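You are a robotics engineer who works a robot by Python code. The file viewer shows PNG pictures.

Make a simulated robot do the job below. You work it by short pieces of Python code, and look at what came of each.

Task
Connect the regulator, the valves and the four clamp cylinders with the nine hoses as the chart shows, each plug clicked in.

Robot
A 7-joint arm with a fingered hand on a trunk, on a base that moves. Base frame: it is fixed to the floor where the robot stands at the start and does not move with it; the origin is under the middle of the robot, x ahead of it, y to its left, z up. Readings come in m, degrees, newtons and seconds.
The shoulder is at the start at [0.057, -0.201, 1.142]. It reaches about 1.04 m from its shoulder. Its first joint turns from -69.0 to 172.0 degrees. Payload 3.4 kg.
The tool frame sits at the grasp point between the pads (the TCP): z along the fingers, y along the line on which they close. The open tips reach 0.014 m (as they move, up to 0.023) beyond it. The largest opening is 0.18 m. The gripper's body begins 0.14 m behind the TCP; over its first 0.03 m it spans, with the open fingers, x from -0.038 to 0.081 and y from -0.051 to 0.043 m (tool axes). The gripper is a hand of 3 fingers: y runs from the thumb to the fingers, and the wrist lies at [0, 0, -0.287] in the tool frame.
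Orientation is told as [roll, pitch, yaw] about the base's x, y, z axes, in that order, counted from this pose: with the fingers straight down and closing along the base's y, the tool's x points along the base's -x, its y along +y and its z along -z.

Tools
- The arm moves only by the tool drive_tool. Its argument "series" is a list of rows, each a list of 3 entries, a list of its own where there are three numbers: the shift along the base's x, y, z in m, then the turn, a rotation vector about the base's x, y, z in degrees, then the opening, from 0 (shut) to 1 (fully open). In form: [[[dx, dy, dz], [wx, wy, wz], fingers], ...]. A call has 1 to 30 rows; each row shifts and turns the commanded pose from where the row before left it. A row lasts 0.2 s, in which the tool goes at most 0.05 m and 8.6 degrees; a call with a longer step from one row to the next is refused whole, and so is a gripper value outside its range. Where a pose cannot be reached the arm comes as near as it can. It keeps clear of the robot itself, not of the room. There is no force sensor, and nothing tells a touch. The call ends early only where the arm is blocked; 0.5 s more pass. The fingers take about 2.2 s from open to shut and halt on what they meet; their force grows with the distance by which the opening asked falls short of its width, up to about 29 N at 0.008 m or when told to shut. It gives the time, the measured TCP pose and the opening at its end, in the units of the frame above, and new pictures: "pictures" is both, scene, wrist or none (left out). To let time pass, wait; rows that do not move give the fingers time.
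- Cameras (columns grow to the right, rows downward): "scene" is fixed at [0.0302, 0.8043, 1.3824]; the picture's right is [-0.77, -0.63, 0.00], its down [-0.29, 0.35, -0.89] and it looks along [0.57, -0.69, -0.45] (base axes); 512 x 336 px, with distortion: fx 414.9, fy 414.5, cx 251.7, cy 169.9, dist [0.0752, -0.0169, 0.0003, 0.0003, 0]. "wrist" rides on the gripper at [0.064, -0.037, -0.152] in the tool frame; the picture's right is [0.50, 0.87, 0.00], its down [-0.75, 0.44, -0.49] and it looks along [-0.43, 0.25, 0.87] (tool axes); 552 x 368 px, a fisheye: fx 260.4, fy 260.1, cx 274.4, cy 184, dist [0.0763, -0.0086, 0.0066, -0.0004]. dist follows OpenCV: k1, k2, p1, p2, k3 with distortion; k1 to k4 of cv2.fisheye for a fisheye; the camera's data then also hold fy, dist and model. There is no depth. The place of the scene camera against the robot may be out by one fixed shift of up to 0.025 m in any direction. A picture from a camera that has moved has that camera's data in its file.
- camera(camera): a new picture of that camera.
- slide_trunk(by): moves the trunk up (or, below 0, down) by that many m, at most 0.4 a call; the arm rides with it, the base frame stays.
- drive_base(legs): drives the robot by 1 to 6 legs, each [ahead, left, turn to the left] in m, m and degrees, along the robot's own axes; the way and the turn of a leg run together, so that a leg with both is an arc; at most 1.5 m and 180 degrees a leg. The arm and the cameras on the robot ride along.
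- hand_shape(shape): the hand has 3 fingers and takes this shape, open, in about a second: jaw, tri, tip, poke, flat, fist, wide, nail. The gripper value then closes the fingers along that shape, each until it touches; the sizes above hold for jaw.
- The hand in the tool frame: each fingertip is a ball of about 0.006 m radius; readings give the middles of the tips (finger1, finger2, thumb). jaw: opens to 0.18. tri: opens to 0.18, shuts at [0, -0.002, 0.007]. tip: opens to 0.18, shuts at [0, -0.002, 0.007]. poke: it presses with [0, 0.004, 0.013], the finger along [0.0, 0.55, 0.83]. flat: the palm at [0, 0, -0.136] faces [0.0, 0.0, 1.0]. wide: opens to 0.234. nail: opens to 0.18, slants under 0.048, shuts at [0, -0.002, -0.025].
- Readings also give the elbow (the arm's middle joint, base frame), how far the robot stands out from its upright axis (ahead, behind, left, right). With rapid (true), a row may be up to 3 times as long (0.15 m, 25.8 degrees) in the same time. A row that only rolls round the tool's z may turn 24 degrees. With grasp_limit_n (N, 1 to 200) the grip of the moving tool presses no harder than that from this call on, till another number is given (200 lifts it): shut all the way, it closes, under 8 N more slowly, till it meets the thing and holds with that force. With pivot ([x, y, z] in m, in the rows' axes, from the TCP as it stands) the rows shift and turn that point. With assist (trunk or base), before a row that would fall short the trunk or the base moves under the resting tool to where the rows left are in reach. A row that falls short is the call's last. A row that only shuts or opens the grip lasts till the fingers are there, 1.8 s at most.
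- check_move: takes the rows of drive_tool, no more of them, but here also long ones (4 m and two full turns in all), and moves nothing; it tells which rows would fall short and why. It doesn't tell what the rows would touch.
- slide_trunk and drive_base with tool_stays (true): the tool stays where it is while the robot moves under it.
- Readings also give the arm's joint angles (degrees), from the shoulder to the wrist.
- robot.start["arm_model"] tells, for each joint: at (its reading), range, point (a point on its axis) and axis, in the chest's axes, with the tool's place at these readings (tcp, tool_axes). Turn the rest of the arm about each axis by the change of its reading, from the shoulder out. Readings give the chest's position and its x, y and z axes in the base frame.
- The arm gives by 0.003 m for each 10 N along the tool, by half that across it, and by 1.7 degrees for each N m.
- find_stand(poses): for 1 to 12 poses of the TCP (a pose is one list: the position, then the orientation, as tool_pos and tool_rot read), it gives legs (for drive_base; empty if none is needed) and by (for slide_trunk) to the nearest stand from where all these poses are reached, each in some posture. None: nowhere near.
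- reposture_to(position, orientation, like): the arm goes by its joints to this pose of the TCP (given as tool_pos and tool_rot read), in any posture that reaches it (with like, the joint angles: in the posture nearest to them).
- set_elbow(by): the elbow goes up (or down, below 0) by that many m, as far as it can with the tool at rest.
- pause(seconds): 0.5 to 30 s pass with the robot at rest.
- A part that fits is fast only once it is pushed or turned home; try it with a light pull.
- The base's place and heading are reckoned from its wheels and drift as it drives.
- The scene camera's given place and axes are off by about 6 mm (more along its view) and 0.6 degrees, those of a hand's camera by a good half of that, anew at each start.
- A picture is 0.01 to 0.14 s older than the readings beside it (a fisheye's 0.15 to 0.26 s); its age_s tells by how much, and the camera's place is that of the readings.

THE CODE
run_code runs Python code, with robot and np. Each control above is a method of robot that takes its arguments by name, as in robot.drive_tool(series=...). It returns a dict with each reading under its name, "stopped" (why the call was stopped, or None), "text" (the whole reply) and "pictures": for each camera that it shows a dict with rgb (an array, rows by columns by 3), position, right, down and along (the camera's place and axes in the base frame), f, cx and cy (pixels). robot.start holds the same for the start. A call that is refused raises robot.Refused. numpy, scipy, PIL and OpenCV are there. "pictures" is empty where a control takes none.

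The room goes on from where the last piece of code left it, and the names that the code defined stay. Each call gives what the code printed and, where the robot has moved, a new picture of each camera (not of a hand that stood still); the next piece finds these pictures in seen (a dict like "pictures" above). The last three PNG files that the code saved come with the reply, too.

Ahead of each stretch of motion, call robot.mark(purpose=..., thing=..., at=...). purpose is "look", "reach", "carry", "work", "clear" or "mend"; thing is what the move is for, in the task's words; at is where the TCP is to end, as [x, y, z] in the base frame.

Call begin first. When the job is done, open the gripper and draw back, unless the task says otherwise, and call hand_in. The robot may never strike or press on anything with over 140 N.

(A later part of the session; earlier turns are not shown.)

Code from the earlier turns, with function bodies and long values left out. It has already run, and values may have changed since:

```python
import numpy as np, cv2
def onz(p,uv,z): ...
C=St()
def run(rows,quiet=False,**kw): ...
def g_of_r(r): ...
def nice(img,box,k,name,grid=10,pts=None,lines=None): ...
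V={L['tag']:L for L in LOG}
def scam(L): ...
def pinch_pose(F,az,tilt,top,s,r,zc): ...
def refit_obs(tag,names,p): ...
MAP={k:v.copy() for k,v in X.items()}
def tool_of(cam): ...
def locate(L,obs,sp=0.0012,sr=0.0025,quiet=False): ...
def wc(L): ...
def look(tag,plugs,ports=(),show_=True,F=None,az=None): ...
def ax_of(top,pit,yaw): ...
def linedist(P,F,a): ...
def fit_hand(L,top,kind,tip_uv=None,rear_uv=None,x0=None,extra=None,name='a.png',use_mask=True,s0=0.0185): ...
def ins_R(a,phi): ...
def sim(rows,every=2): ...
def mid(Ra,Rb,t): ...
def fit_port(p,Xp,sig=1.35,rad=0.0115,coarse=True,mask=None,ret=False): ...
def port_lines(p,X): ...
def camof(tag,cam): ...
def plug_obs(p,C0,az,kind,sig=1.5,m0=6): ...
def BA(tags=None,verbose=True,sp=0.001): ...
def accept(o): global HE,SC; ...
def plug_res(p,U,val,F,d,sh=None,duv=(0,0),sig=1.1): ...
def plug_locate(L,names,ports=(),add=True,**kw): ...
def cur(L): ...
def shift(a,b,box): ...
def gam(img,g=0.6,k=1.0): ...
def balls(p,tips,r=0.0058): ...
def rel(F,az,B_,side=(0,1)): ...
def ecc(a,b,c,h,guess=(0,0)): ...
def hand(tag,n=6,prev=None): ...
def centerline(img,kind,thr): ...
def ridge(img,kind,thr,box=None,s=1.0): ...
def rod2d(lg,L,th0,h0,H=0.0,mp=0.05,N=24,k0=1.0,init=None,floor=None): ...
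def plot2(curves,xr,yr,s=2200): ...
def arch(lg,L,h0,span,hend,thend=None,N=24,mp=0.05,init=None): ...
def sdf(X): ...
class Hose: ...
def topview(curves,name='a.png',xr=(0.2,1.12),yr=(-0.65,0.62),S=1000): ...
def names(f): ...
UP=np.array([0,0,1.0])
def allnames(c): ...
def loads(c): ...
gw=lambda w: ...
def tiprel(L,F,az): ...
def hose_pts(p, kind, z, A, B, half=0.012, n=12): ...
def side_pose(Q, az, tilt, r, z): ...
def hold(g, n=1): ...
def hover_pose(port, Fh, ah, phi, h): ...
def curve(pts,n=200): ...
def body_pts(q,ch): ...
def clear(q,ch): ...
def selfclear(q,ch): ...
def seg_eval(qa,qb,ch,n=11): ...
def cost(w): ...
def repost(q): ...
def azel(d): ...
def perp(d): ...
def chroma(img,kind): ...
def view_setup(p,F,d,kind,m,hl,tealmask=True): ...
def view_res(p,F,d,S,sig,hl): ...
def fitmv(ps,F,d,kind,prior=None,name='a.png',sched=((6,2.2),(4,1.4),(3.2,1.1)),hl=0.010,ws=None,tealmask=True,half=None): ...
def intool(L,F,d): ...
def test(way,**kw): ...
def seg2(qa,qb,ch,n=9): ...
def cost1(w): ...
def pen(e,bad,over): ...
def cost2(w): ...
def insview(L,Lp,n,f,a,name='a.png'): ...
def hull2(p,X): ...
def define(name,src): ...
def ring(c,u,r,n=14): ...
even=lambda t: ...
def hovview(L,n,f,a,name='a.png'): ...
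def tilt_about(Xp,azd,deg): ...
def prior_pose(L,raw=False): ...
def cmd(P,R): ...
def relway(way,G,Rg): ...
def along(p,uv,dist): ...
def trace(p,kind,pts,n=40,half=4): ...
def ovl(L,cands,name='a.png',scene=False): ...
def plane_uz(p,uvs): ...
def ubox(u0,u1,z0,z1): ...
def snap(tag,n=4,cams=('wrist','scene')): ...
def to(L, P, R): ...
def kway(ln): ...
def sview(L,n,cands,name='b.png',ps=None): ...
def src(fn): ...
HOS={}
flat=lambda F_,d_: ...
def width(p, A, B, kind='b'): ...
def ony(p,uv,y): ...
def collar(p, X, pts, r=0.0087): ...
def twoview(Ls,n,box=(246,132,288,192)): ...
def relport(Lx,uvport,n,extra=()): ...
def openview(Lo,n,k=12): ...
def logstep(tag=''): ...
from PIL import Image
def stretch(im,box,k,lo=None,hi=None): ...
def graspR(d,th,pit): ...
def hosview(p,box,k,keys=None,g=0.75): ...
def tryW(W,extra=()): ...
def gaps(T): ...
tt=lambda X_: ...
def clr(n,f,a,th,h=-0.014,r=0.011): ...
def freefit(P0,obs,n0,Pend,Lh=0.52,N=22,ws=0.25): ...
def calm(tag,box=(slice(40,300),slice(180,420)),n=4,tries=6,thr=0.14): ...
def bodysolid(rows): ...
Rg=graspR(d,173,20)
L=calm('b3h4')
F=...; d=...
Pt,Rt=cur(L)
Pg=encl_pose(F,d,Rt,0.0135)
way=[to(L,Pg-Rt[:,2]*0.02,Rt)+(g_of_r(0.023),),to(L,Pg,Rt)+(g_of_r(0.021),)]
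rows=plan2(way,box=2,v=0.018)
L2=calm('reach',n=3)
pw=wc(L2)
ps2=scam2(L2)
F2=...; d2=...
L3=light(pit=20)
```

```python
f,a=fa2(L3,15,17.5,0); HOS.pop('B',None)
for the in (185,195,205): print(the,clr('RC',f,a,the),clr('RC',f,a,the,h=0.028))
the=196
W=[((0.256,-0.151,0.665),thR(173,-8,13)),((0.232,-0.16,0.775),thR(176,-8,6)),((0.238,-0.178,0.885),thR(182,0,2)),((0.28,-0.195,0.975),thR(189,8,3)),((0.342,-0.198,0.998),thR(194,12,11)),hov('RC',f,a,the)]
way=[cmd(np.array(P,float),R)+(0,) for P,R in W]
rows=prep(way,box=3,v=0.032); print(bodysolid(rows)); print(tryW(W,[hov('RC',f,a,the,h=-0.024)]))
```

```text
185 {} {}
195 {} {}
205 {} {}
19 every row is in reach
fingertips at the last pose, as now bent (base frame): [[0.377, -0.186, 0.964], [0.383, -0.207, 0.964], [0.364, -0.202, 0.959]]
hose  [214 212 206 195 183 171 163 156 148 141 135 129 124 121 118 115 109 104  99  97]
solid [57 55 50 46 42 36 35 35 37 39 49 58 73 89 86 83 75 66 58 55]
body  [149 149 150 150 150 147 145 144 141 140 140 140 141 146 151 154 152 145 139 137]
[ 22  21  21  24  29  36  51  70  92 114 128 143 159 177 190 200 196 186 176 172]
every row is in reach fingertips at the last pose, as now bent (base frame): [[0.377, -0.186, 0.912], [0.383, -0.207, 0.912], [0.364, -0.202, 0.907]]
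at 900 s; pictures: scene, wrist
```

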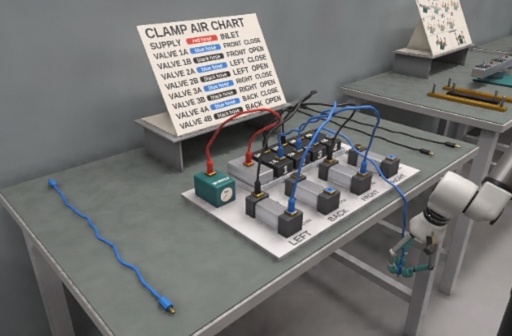

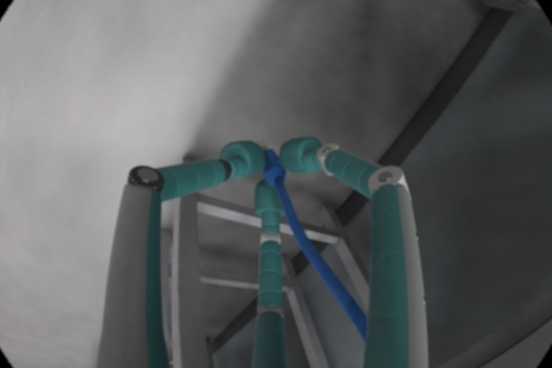

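```python
robot.mark(purpose='carry',thing='blue plug for RIGHT CLOSE',at=cmd(*W[-1])[0].round(3).tolist())
run(hold(0,2),grasp_limit_n=13); print(spiral())
okk=carry([W],'blue plug for RIGHT CLOSE',box=3,v=0.032)
run(hold(0,1),grasp_limit_n=5); print(okk,spiral())
L4=still('hovRC',n=3); aloc(L4,skip=('RC',))
Image.fromarray(np.hstack([cv2.resize(gam(wc(L4)['rgb'],0.7,1.1),(828,552)),nice(gam(scam(L4)['rgb'],0.75,1.1),(270,50,450,188),4,None,20)])).save('b.png')
ovl2(L4,[fa2(L4,13,17,0),fa2(L4,16,17,0)],k=10,g=0.55)
```

```text
t 901.4 stopped None pos [0.2816, -0.1521, 0.6165] rot [16.7, -1.2, -97.1] w 0.0115 | err mm [-3.3  0.7 -1.3] deg [-0.27 -0.08 -0.18]
   q [17.7, 57.1, -92.8, 92.8, -1.8, -39.1, 99.1] elbow [0.0586, -0.3183, 1.1723] tip r [12.3  9.9  9.2] z [7.4 7.2 6.2]
tips r [12.3  9.9  9.2] az off [-4. -0.  2.]
t 905.6 stopped None pos [0.3739, -0.1983, 0.9701] rot [17.8, -0.1, -74.2] w 0.0125 | err mm [-0.8  0.2 -0.7] deg [-0.01 -0.32 -0.29]
   q [42.4, 92.7, -76.7, 135.9, 52.6, -51.4, 39.6] elbow [0.0027, -0.3934, 1.3925] tip r [12.3  9.8  7.9] z [7.4 7.3 6. ]
19 tips r [12.3  9.8  7.9] az off [-4.  2.  5.]
t 906.4 stopped None pos [0.3739, -0.1983, 0.9703] rot [17.8, -0.1, -74.2] w 0.0107 | err mm [-0.8  0.2 -0.5] deg [-0.01 -0.32 -0.29]
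   q [42.4, 92.8, -76.7, 136.0, 52.4, -51.3, 39.7] elbow [0.0026, -0.3966, 1.3942] tip r [12.3 10.4  9.4] z [7.4 6.9 6.2]
True tips r [12.3 10.4  9.4] az off [-4. -0. -2.]
located [ 0.3763 -0.191   0.971 ] vs prior [ 1.4  1.1 -0.5] {'BO': 0.2, 'RO': 0.6, '4A': 0.3}
at 906 s; pictures: scene, wrist, b.png, a.png
```

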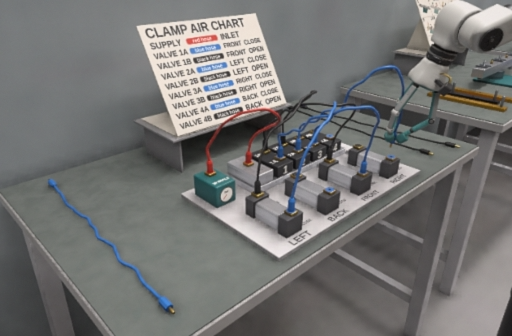

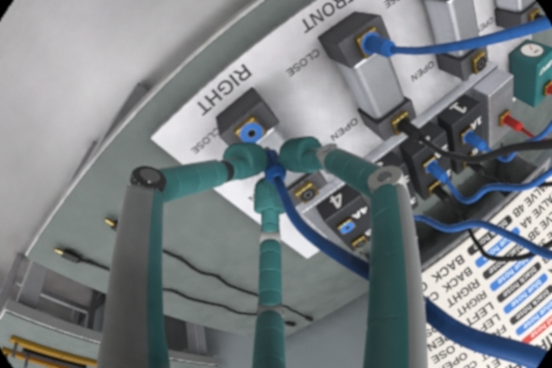

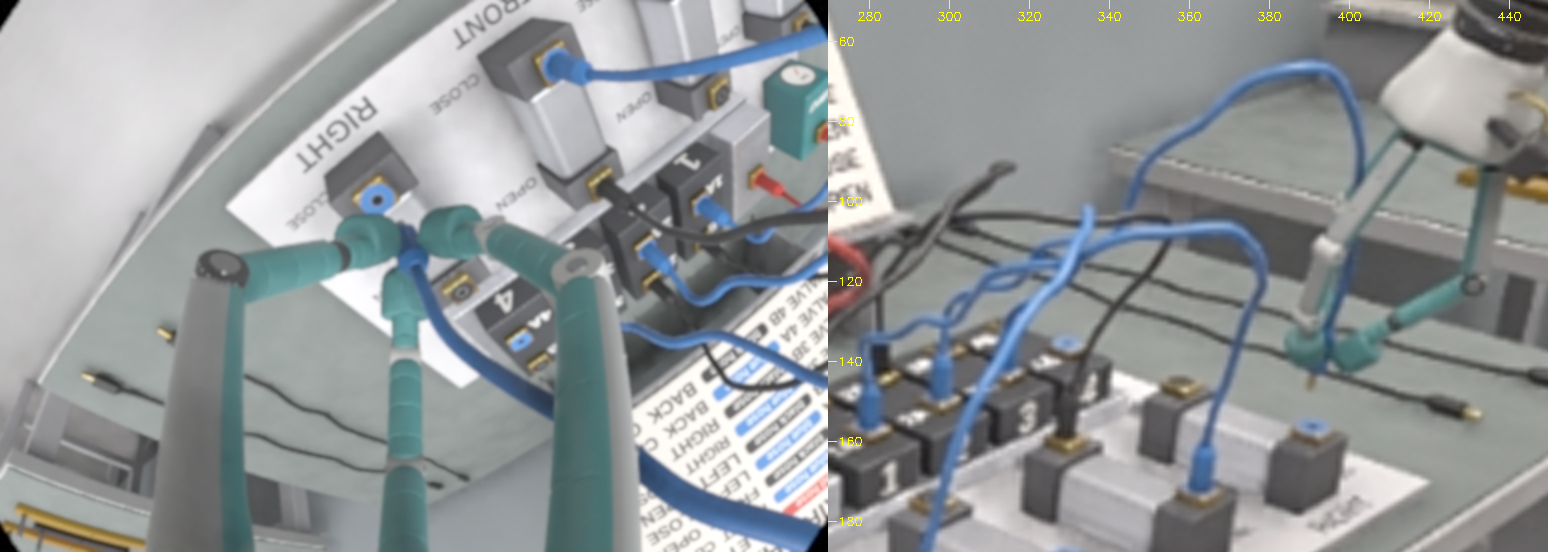

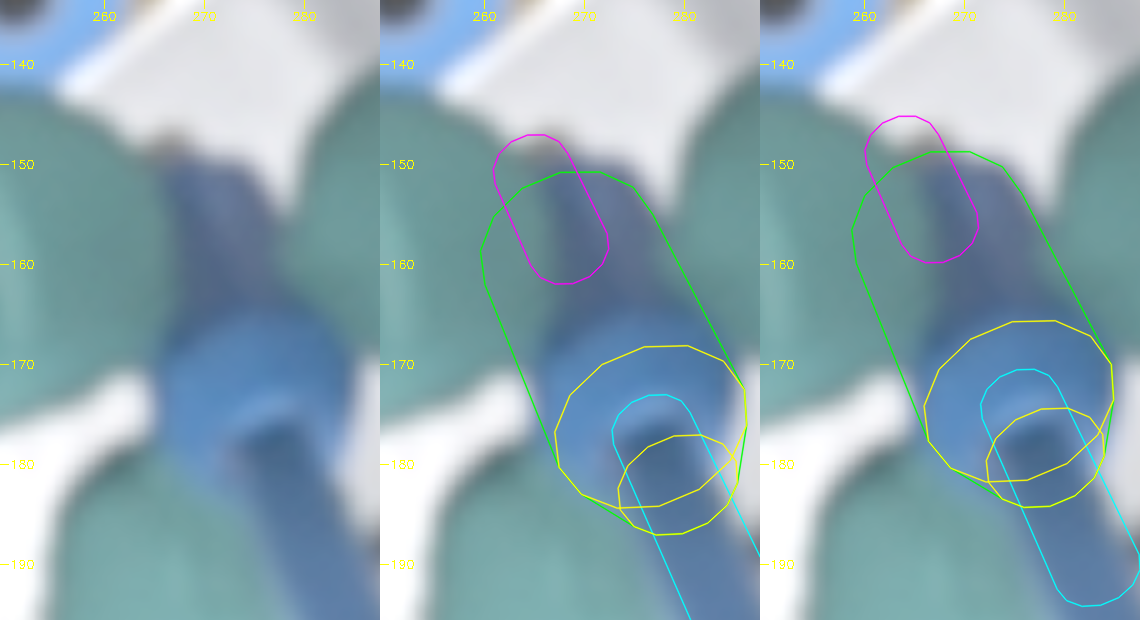

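```python
X=port_seen(L4,'RC'); print(X,(X-MAP['RC'])*1e3)
f,a=edgefit(L4,[(270,149.7),(273.3,150.3),(275.8,154),(265,172),(265.3,177),(284.8,170),(285,174)],end=np.array([277.0,179.5]),tip=np.array([265.7,147.0]),x0=(16,14,0))
ovl2(L4,[(f,a)],k=11,g=0.55,gain=1.4); sview(L4,'RC',[(f,a)],ps=scam2(L4))
```

```text
[ 0.37691027 -0.19213609  0.9085253 ] [-0.60840486 -0.35843705  0.        ]
s 15.2 pitch 12.0 yaw -0.3 off [0.1 0.2] f [ 1.  -1.7 21.9] res [ 0.1  0.3 -0.  -0.1 -0.3  0.2  0.1 -1.9 -1.1  0.5  0.7  0.3  0.2 -0.1 -0.4  0.2]
cap shift [-0.56  0.91] rms 0.34
at 906 s; pictures: a.png, b.png
```

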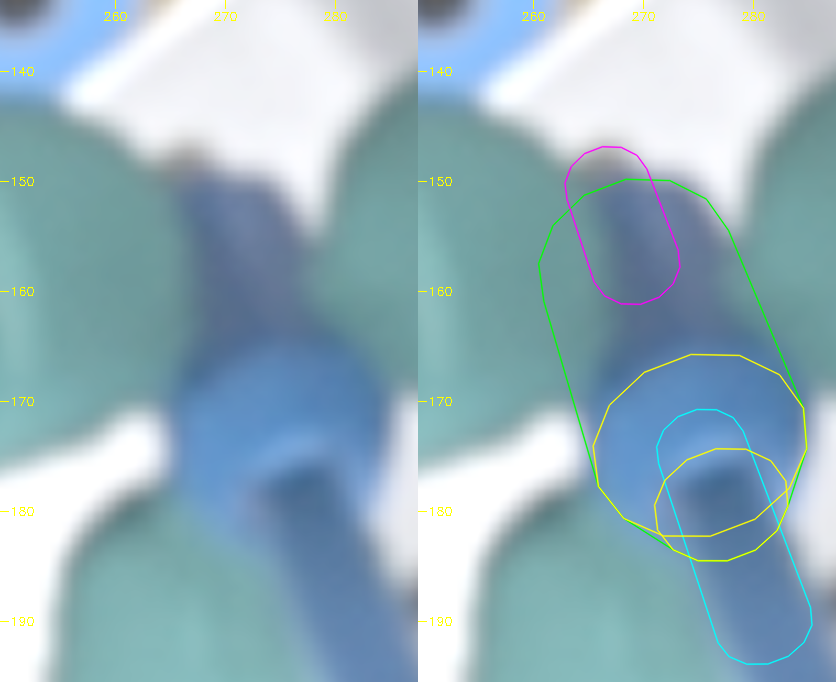

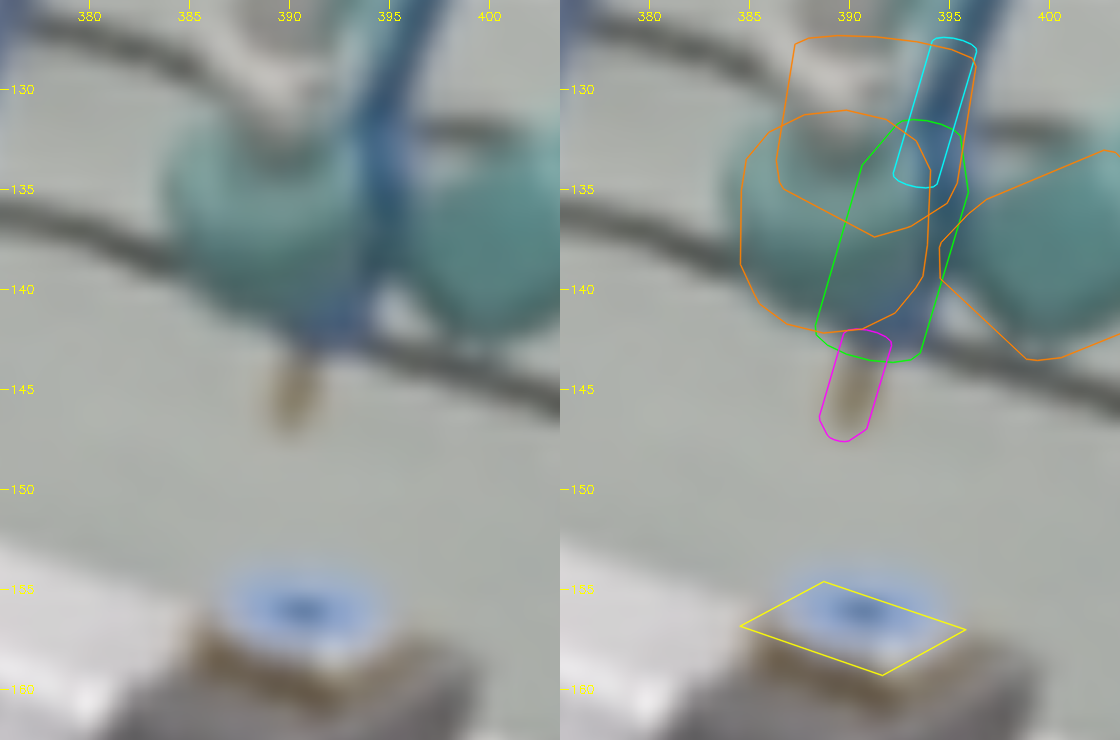

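```python
L5=above(L4,'RC',f,a,X,'blue plug into RIGHT CLOSE')
```

```text
t 907.8 stopped None pos [0.3706, -0.2029, 0.9483] rot [11.7, 0.6, -74.2] w 0.0106 | err mm [-2.2 -1.3 -1.8] deg [ 0.06  0.08 -0.26]
   q [43.0, 88.3, -75.2, 132.0, 59.0, -57.7, 35.6] elbow [0.0236, -0.3919, 1.3706] tip r [13.9 10.8 10.3] z [7.7 7.2 6.6]
tips r [13.9 10.8 10.3] az off [ 1.  7. -1.]
located [ 0.3731 -0.1947  0.95  ] vs prior [1.5 2.2 0.8] {'BO': 0.1, 'RO': 0.3}
above: tip rel port [-1.5 -0.5  5.7] lean 0.4
at 908 s; pictures: scene, wrist, a.png, b.png
```

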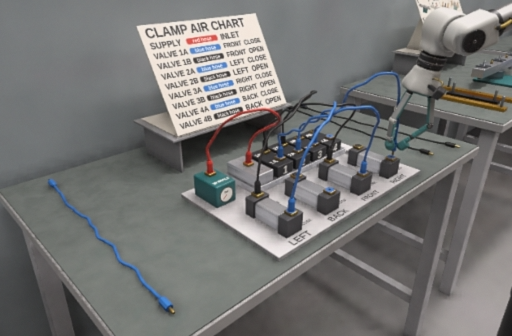

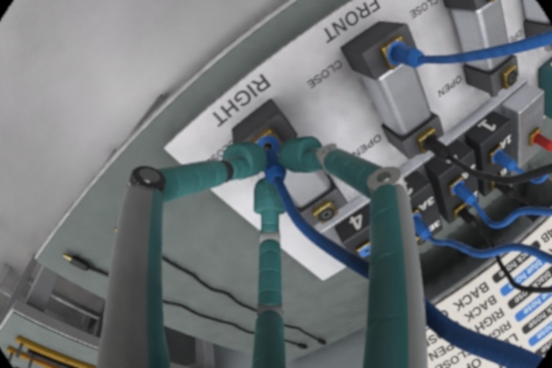

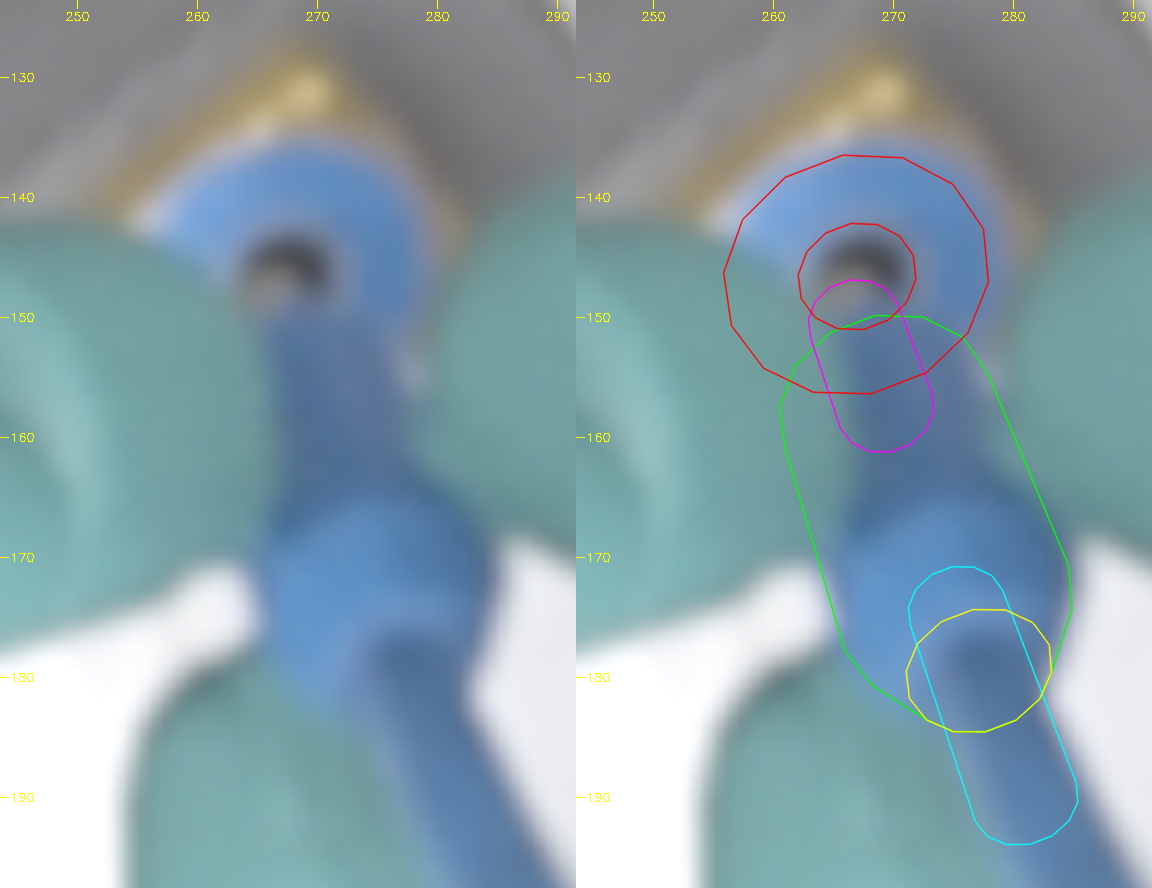

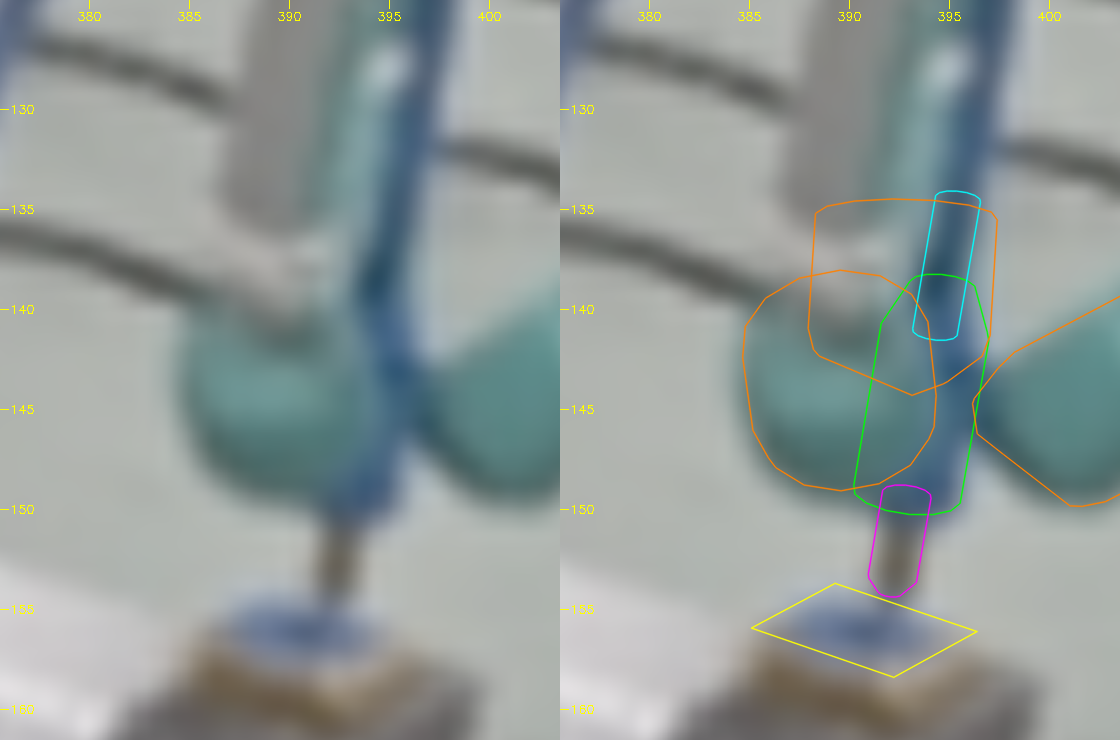

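```python
p=wc(L5); Xn=onz(p,(267.5,146.2),MAP['RC'][2])[0]; print((Xn-INS['X'])*1e3); INS['X']=Xn
L6=land()
```

```text
[0.10352137 0.53946668 0.        ]
t 909.5 stopped None pos [0.3721, -0.2018, 0.9374] rot [11.8, 0.5, -74.1] w 0.0107 | err mm [-2.3 -1.3  0.6] deg [-0.01 -0.04 -0.16]
   q [42.0, 87.2, -75.8, 130.9, 57.4, -56.7, 36.1] elbow [0.0292, -0.3918, 1.3684] tip r [13.9 10.8  8.7] z [7.7 7.2 6. ]
tips r [13.9 10.8  8.7] az off [1. 7. 2.] | err change [-0.1  0.   2.3]
located [ 0.3756 -0.1935  0.9388] vs prior [2.2 2.  0.7] {'BO': 0.1, 'RO': 0.3}
tip rel port [ 1.   0.  -5.5]
at 909 s; pictures: scene, wrist, a.png, b.png
```

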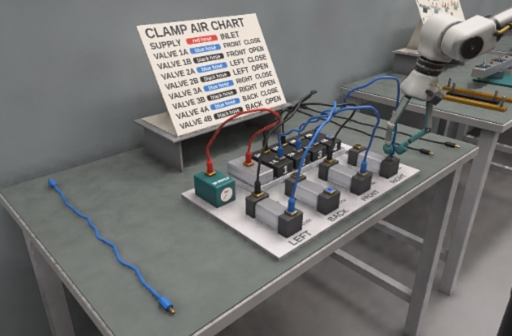

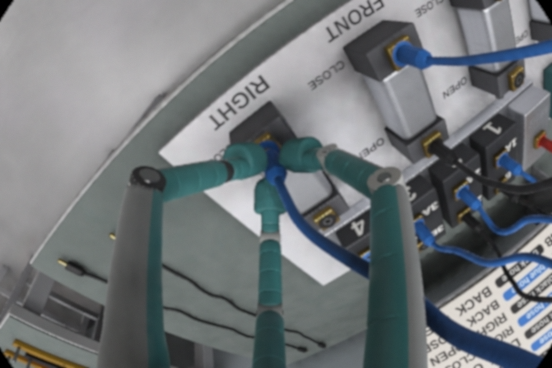

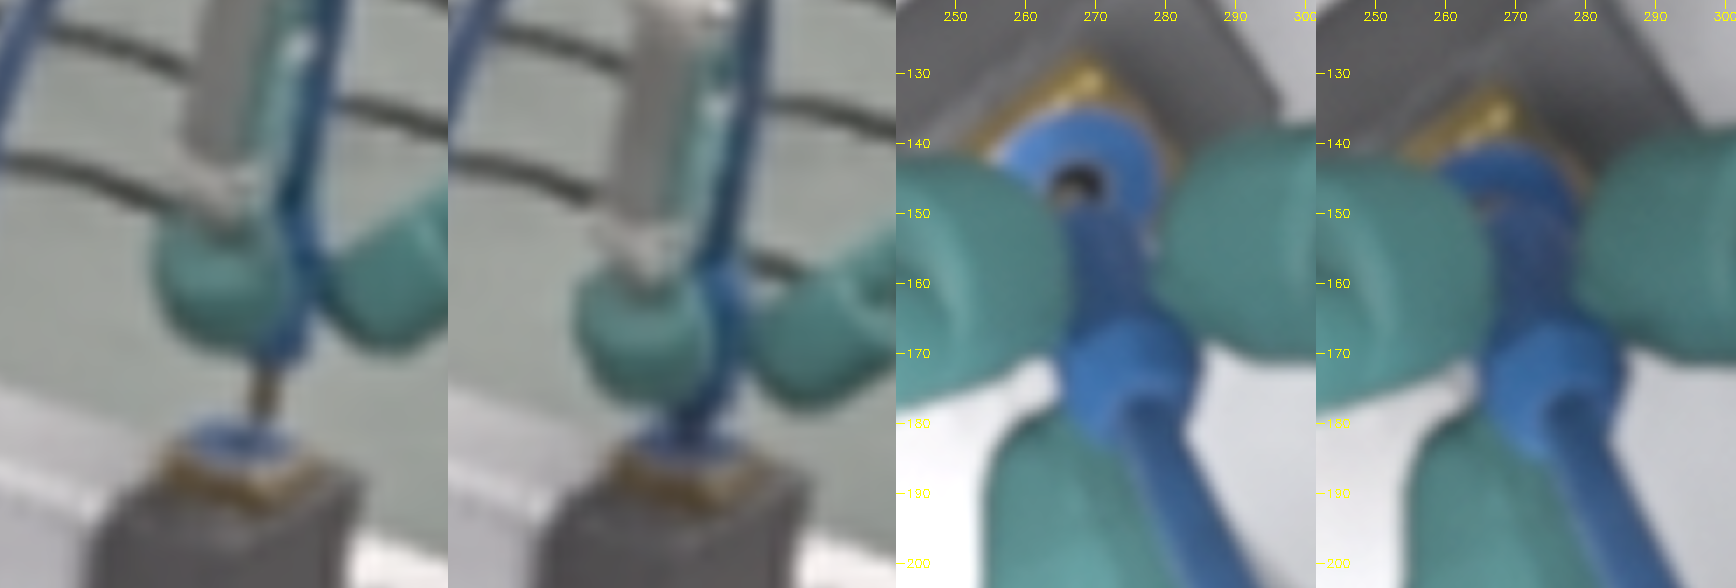

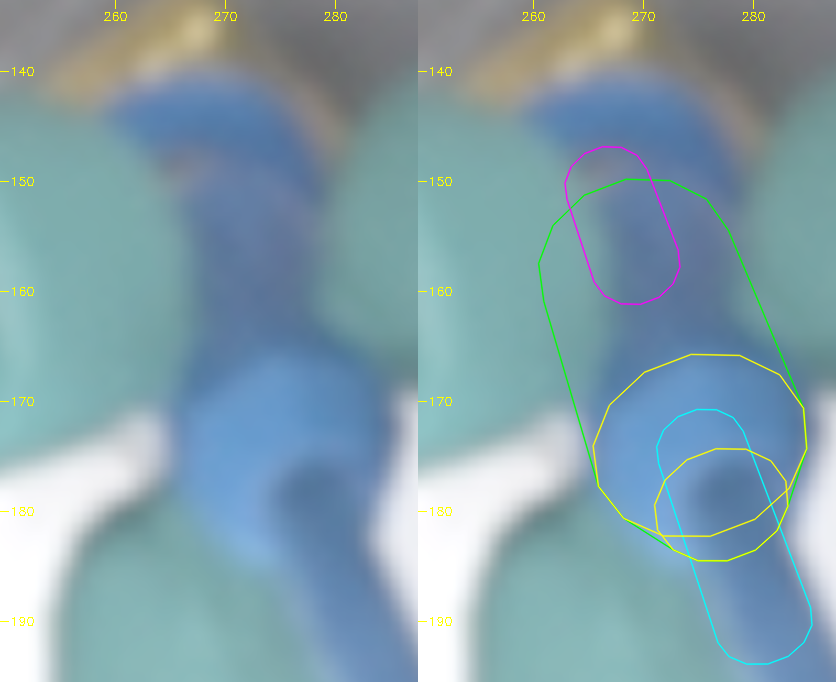

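```python
press4(extra=0.009,pull=0.0028)
```

```text
t 911.1 stopped None pos [0.372, -0.2018, 0.9271] rot [12.1, 0.3, -74.2] w 0.0116 | err mm [-2.4 -1.3  5.8] deg [-0.12 -0.39 -0.26]
   q [41.1, 86.5, -76.3, 129.7, 56.1, -55.6, 36.4] elbow [0.0335, -0.3951, 1.3641] tip r [12.8 10.3  7. ] z [6.2 6.6 4.7]
t 912.3 stopped None pos [0.3728, -0.202, 0.9293] rot [11.8, 0.6, -74.3] w 0.0105 | err mm [-1.6 -1.5 -2.4] deg [ 0.09 -0.02 -0.36]
   q [41.3, 86.6, -75.9, 130.2, 56.6, -56.3, 36.4] elbow [0.032, -0.3926, 1.3651] tip r [12.8  9.7  8.5] z [6.2 7.1 5.9]
tips r [12.8 10.3  7. ] az off [ 2. -2. -5.] | pressed by [-0.2  0.   7.5] tip [  0.2  -0.4 -15.7]
tips r [12.8  9.7  8.5] az off [ 2.  5. -2.] | pulled by [ 0.6 -0.2 -0.6] hand rose 2.2 of 10.3 tip [ -0.4  -0.  -13.8]
at 912 s; pictures: scene, wrist, a.png, b.png
```

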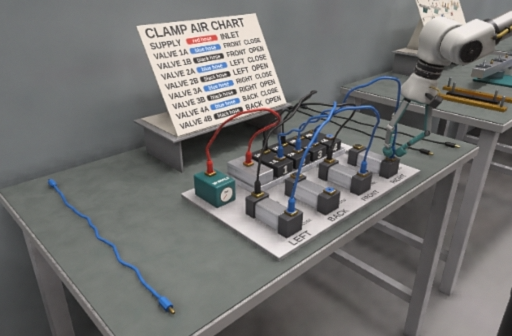

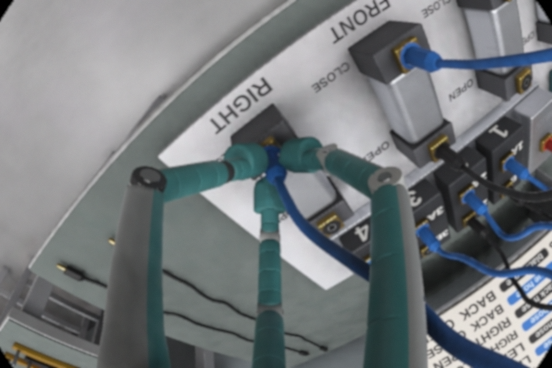

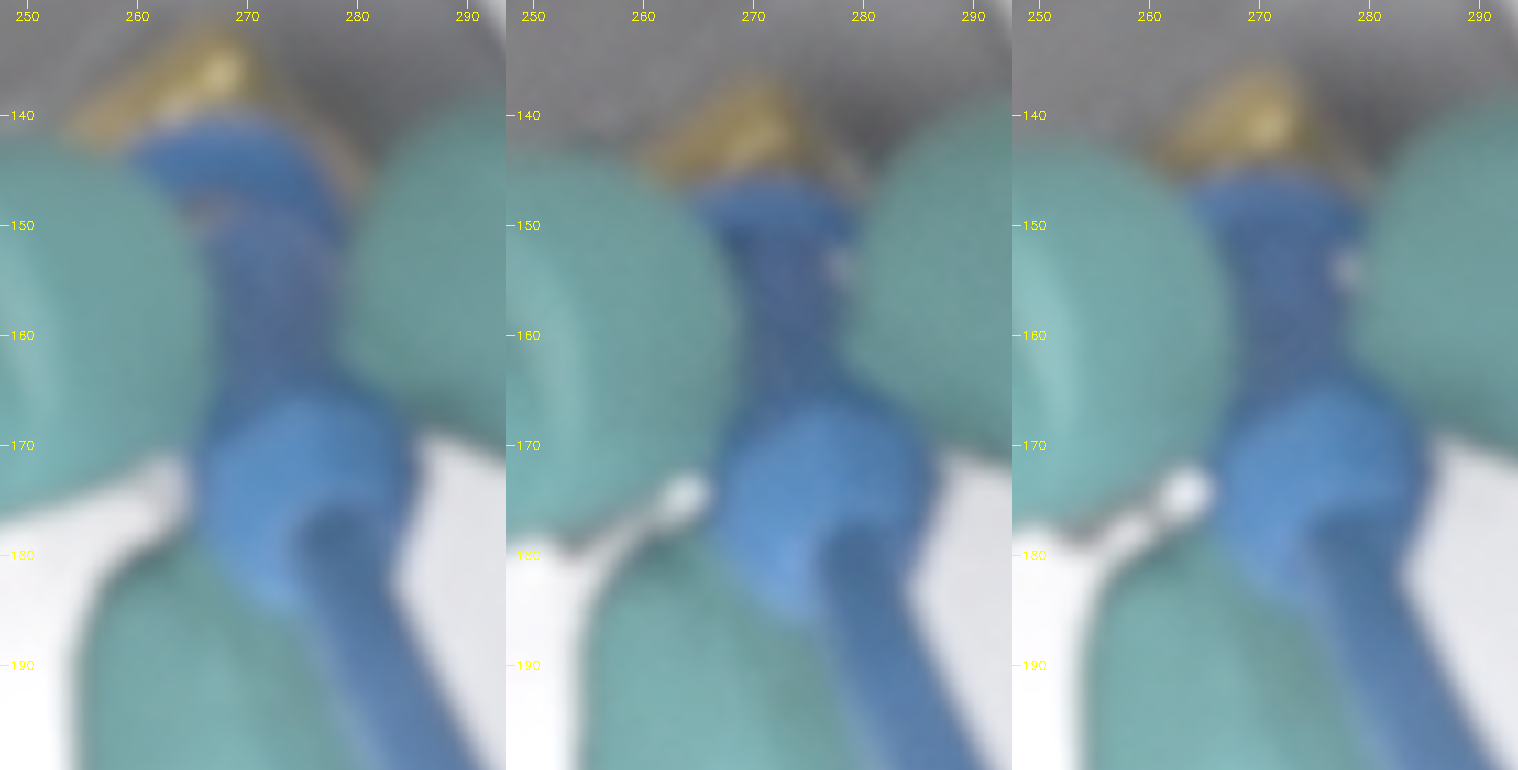

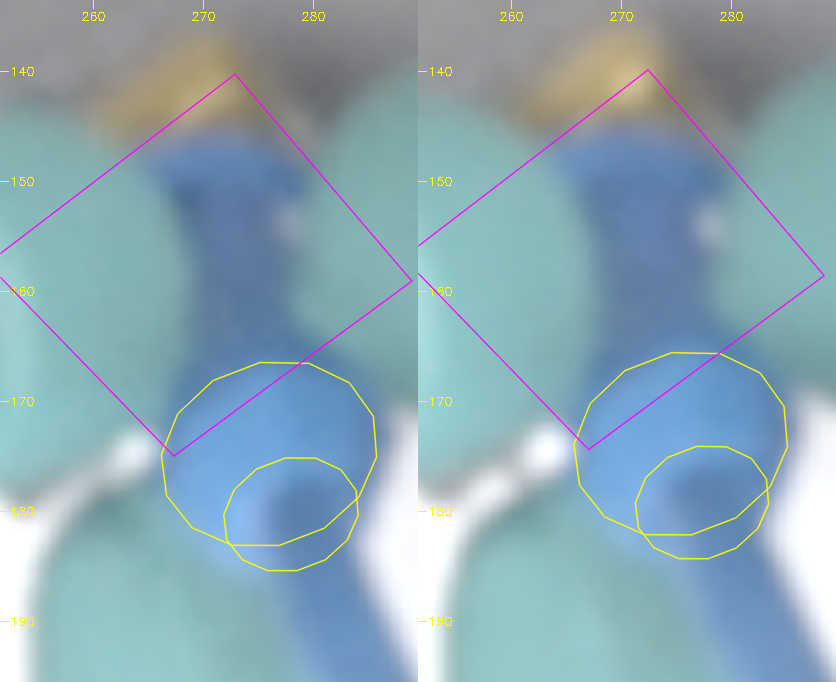

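```python
z1=cur(INS['LL'])[0].copy(); pullmore(2.6); print('camera: hand moved',((cur(INS['LL'])[0]-z1)*1e3).round(1)); seatview([INS['LP'],INS['LL']],'RC',INS['X'],name='b.png')
```

```text
t 913.2 stopped None pos [0.3727, -0.2035, 0.9304] rot [11.8, 0.7, -74.3] w 0.01 | err mm [-1.7 -3.  -3.9] deg [ 0.18  0.01 -0.36]
   q [41.3, 86.8, -75.9, 130.4, 56.6, -56.4, 36.5] elbow [0.032, -0.3926, 1.3651] tip r [12.6 10.4  8.5] z [7.8 8.2 5.9]
tips r [12.6 10.4  8.5] az off [ 4.  3. -2.] | pulled by [ 0.5 -1.7 -2.1] hand rose 1.1 of 2.6
camera: hand moved [-0.7 -2.7  0.2]
located [ 0.3746 -0.1935  0.9311] vs prior [1.  2.8 0.4] {'RO': 0.2}
at 913 s; pictures: scene, wrist, a.png, b.png
```

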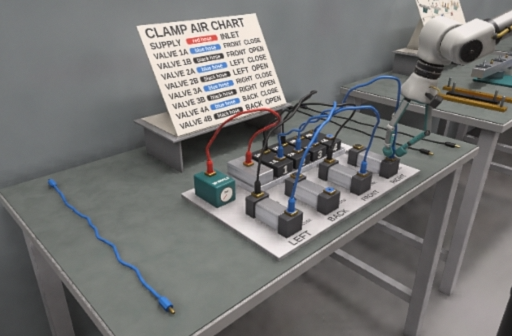

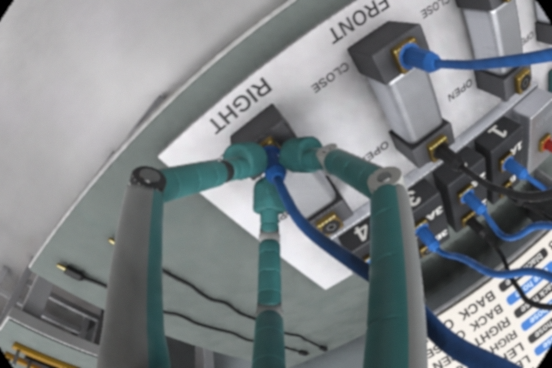

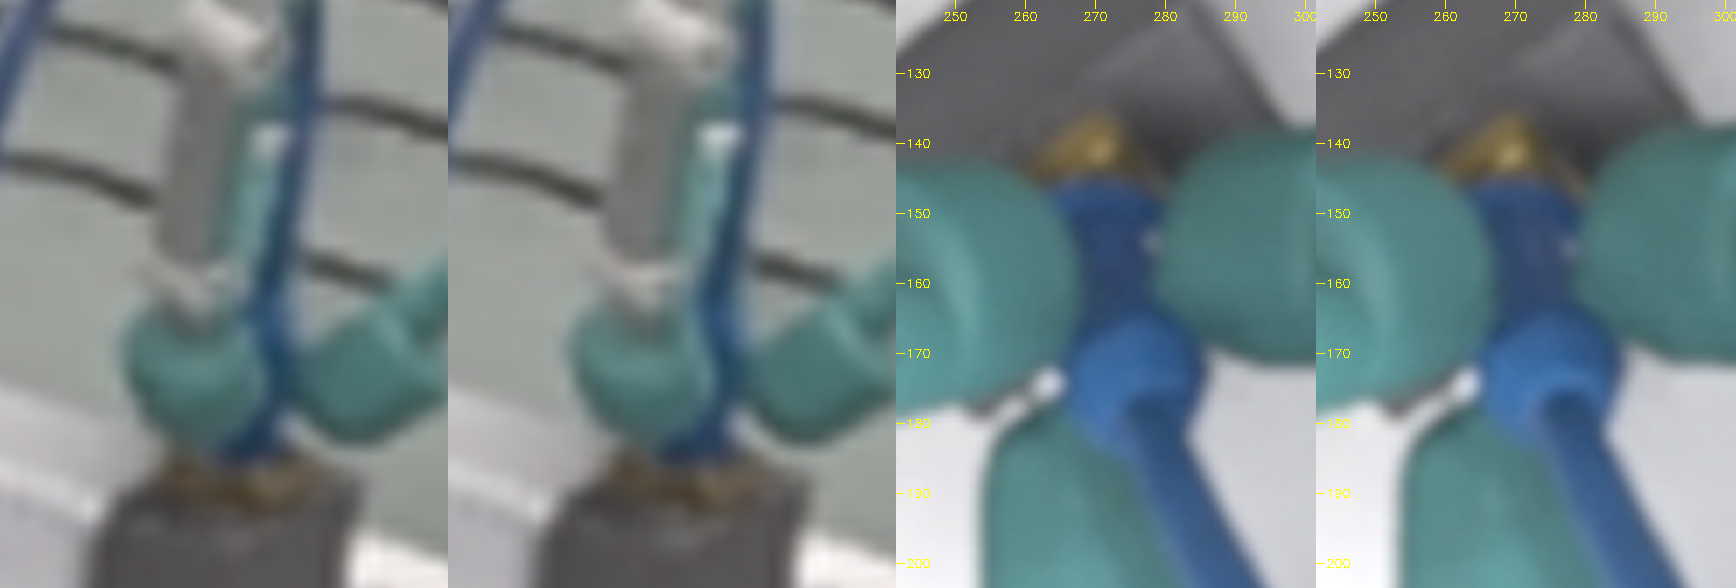

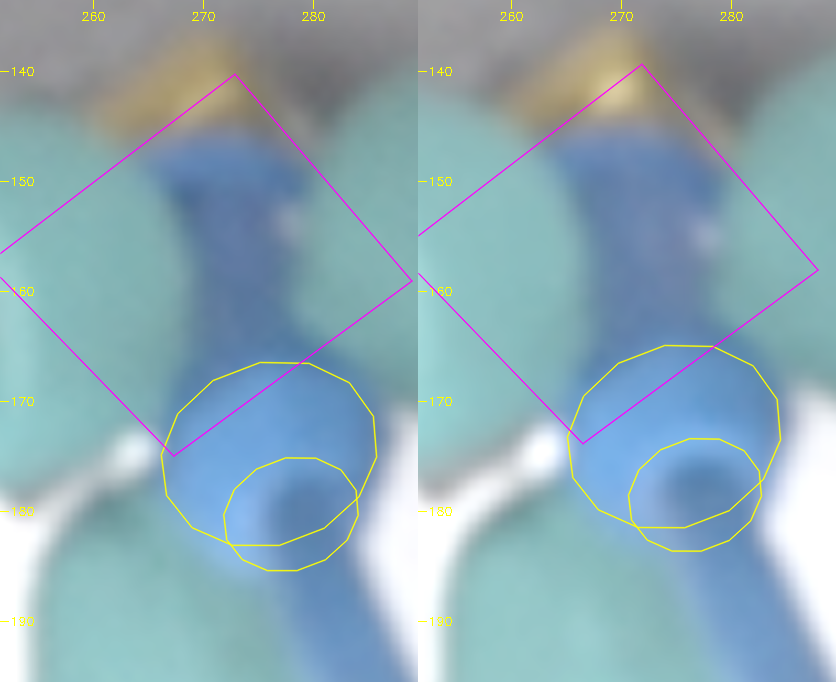

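```python
letgo('b'); L=still('oRC',n=3); aloc(L); pw=wc(L); ps=scam(L)
seatview([L],'RC',INS['X'],name='a.png',g=0.7,gain=1.2)
Image.fromarray(np.hstack([nice(gam(pw['rgb'],0.7,1.1),(0,120,552,368),2,None,20),nice(gam(ps['rgb'],0.75,1.1),(290,50,440,174),4,None,10)])).save('b.png')
```

```text
t 914.6 stopped None pos [0.3726, -0.1999, 0.9297] rot [11.8, 0.7, -74.3] w 0.0334 | err mm [-1.8  0.6 -2.5] deg [ 0.18  0.01 -0.36]
   q [41.3, 86.7, -75.9, 130.5, 56.5, -56.3, 36.6] elbow [0.032, -0.3926, 1.3651] tip r [23.3 23.  22.8] z [7.2 6.7 6.7]
located [ 0.3745 -0.1924  0.9318] vs prior [1.2 2.6 0.6] {'RO': 0.2}
at 915 s; pictures: scene, wrist, a.png, b.png
```

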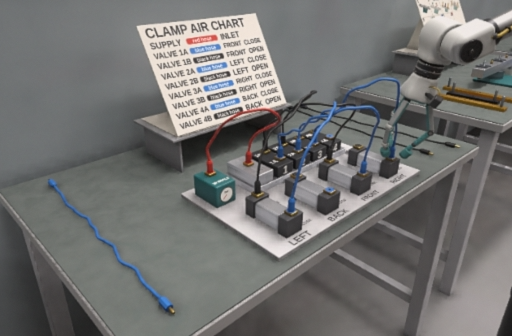

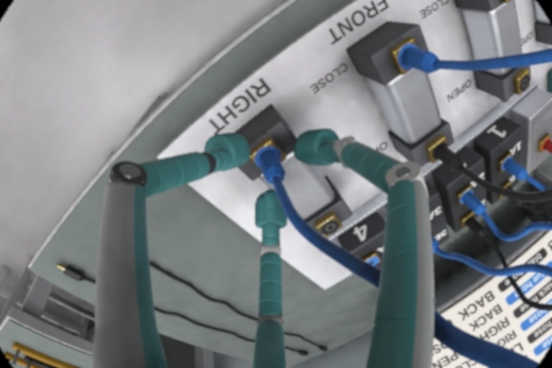

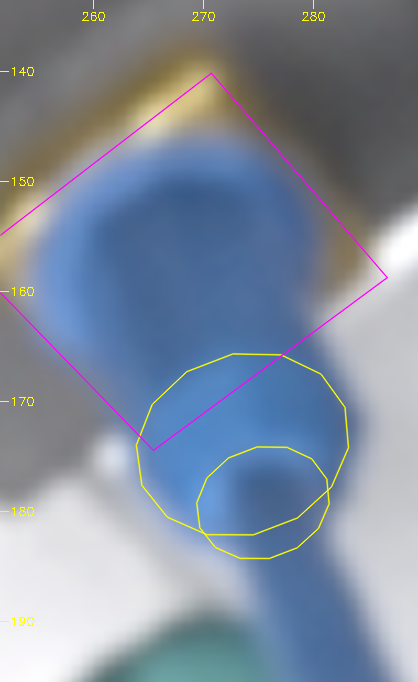

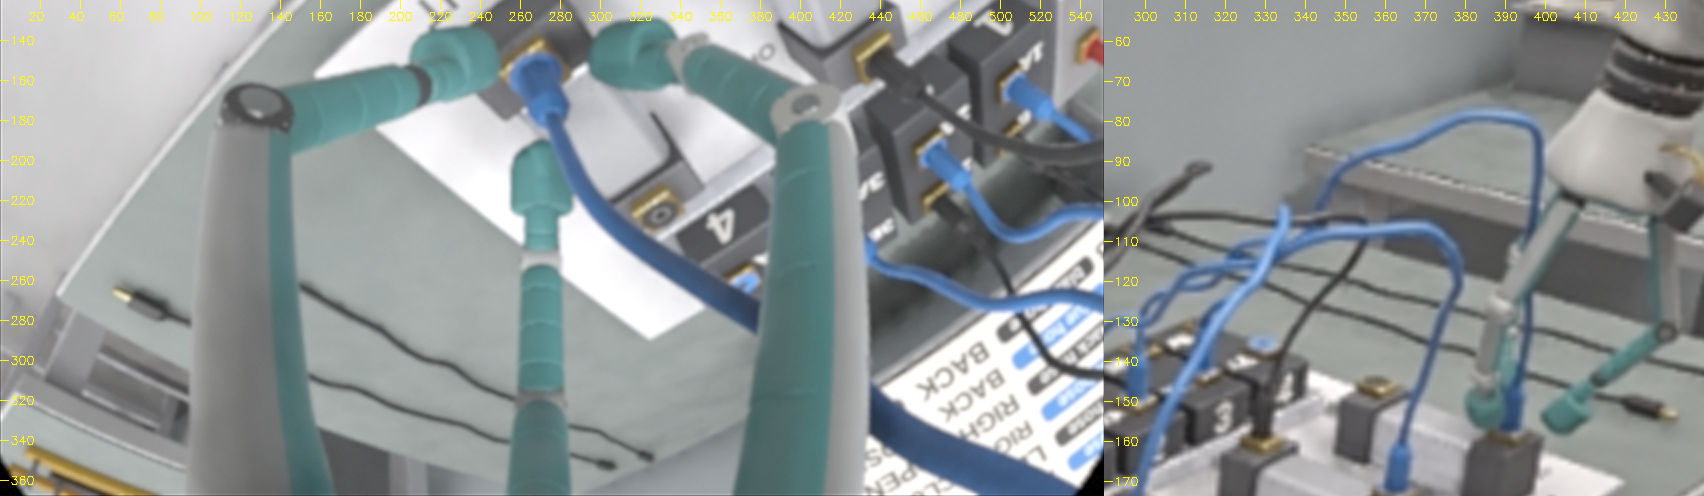

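```python
Ew=[(277,185),(290,215),(305,236),(335,257),(375,278),(440,326),(480,345),(540,365),(437,250),(460,258),(485,268),(505,272),(530,270),(550,273)]
Es=[(394,140),(396,125),(397.5,105),(398.5,88),(396,81),(385,78.5),(375,81),(363,87),(352,90),(346,95),(344,103)]
H3=curvefit([MAP['3A']+UP*0.029,[0.57,-0.135,0.98],[0.52,-0.13,1.03],[0.47,-0.14,1.10],[0.41,-0.16,1.11],[0.38,-0.18,1.03],MAP['RC']+UP*0.029],[(pw,Ew),(ps,Es)],'3A','RC'); HOS['H3']=H3; print(H3[::2].round(3).tolist())
pk=wc(V['fe3b']); K3l=np.array([onz(pk,uv,0.849)[0] for uv in [(120,141),(140,150),(160,160),(205,184),(232,204),(255,217),(285,228),(310,245),(340,257),(365,268),(378,281),(432,302),(447,311)]]); print(K3l.round(3).tolist())
pk2=wc(V['pin3c']); print('plug front',onz(pk2,(77,160),0.852)[0].round(4),'rear',onz(pk2,(109,175),0.852)[0].round(4),'k4',onz(pk2,(52,236),0.852)[0].round(4),onz(pk2,(78,246),0.852)[0].round(4))
Image.fromarray(np.hstack([hosview(pw,(0,120,552,368),2),hosview(ps,(290,50,440,174),4)])).save('a.png')
```

```text
3A RC len 0.530 cost 19.1 apex [ 0.389 -0.092  1.132]
[[0.579, -0.139, 0.941], [0.555, -0.127, 0.979], [0.522, -0.117, 1.013], [0.489, -0.099, 1.042], [0.467, -0.081, 1.081], [0.429, -0.076, 1.11], [0.389, -0.092, 1.132], [0.363, -0.121, 1.112], [0.367, -0.148, 1.072], [0.375, -0.167, 1.03], [0.376, -0.189, 0.987], [0.378, -0.192, 0.938]]
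[[0.373, -0.421, 0.849], [0.395, -0.422, 0.849], [0.416, -0.424, 0.849], [0.463, -0.43, 0.849], [0.494, -0.44, 0.849], [0.52, -0.445, 0.849], [0.554, -0.445, 0.849], [0.589, -0.455, 0.849], [0.63, -0.458, 0.849], [0.67, -0.462, 0.849], [0.704, -0.477, 0.849], [0.832, -0.491, 0.849], [0.889, -0.504, 0.849]]
plug front [ 0.3452 -0.4168  0.852 ] rear [ 0.3748 -0.4209  0.852 ] k4 [ 0.3022 -0.5177  0.852 ] [ 0.335 -0.517  0.852]
at 915 s; pictures: a.png
```

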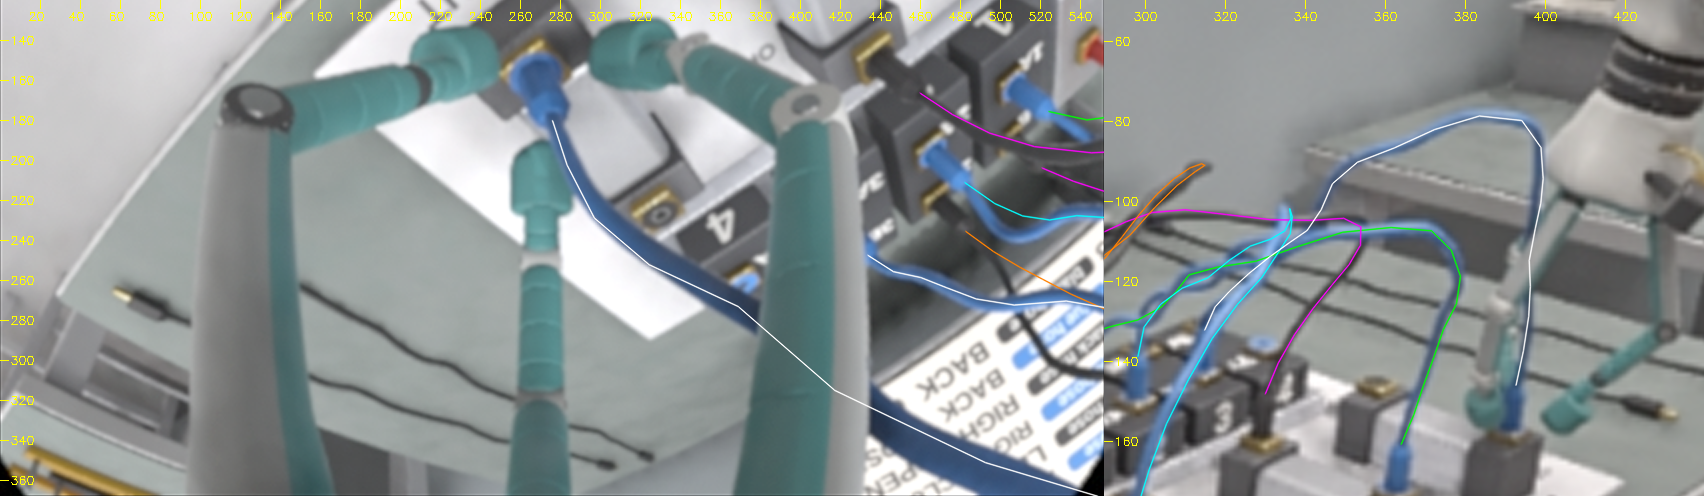

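```python
E2=[(282.5,133),(282.5,124),(285,119),(290,115),(297,108),(303,100),(310,94),(315,91),(310,92),(300,101),(293,110),(283,121),(272,128),(266,135),(262,150),(259,168),(257.5,180)]
HOS['K2']=curvefit(HOS['K2'],[(ps,E2),(pw,[(485,235),(497,255),(510,278),(522,298),(535,305),(550,307)])],'2B','LO'); print(HOS['K2'][:9].round(3).tolist())
Fk=np.array([0.3452,-0.4168,0.852]); Gk=np.array([0.405,-0.423,0.8548])
P0_,R0_=uncmd(C.cp,C.cR); g22=g_of_r(0.022)
W=[(P0_+[-0.008,-0.003,0.04],R0_),((0.337,-0.228,0.985),thR(197,10,7)),((0.35,-0.34,0.955),thR(200,0,2)),((0.402,-0.422,0.915),thR(203)),((0.405,-0.424,0.89),thR(203))]
way=[cmd(np.array(P,float),R)+(g22,) for P,R in W]; rows=prep(way,box=3,v=0.036)
```

```text
2B LO len 0.523 cost 12.9 apex [ 0.523 -0.004  1.09 ]
[[0.646, -0.078, 0.941], [0.647, -0.079, 0.965], [0.64, -0.085, 0.986], [0.627, -0.091, 1.006], [0.614, -0.097, 1.024], [0.6, -0.099, 1.043], [0.583, -0.093, 1.059], [0.566, -0.082, 1.071], [0.549, -0.068, 1.08]]
13 every row is in reach
fingertips at the last pose, as now bent (base frame): [[0.406, -0.407, 0.88], [0.421, -0.443, 0.88], [0.381, -0.439, 0.88]]
hose  [ -3  -4  -4   3  10  25  46  71  94 117 140 156 163 163]
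solid [14 19 34 54 65 67 76 91 90 79 64 49 37 32]
body  [  9  12  21  40  61  81 102 123 141 156 166 173 175 174]
at 915 s; pictures: scene, wrist
```

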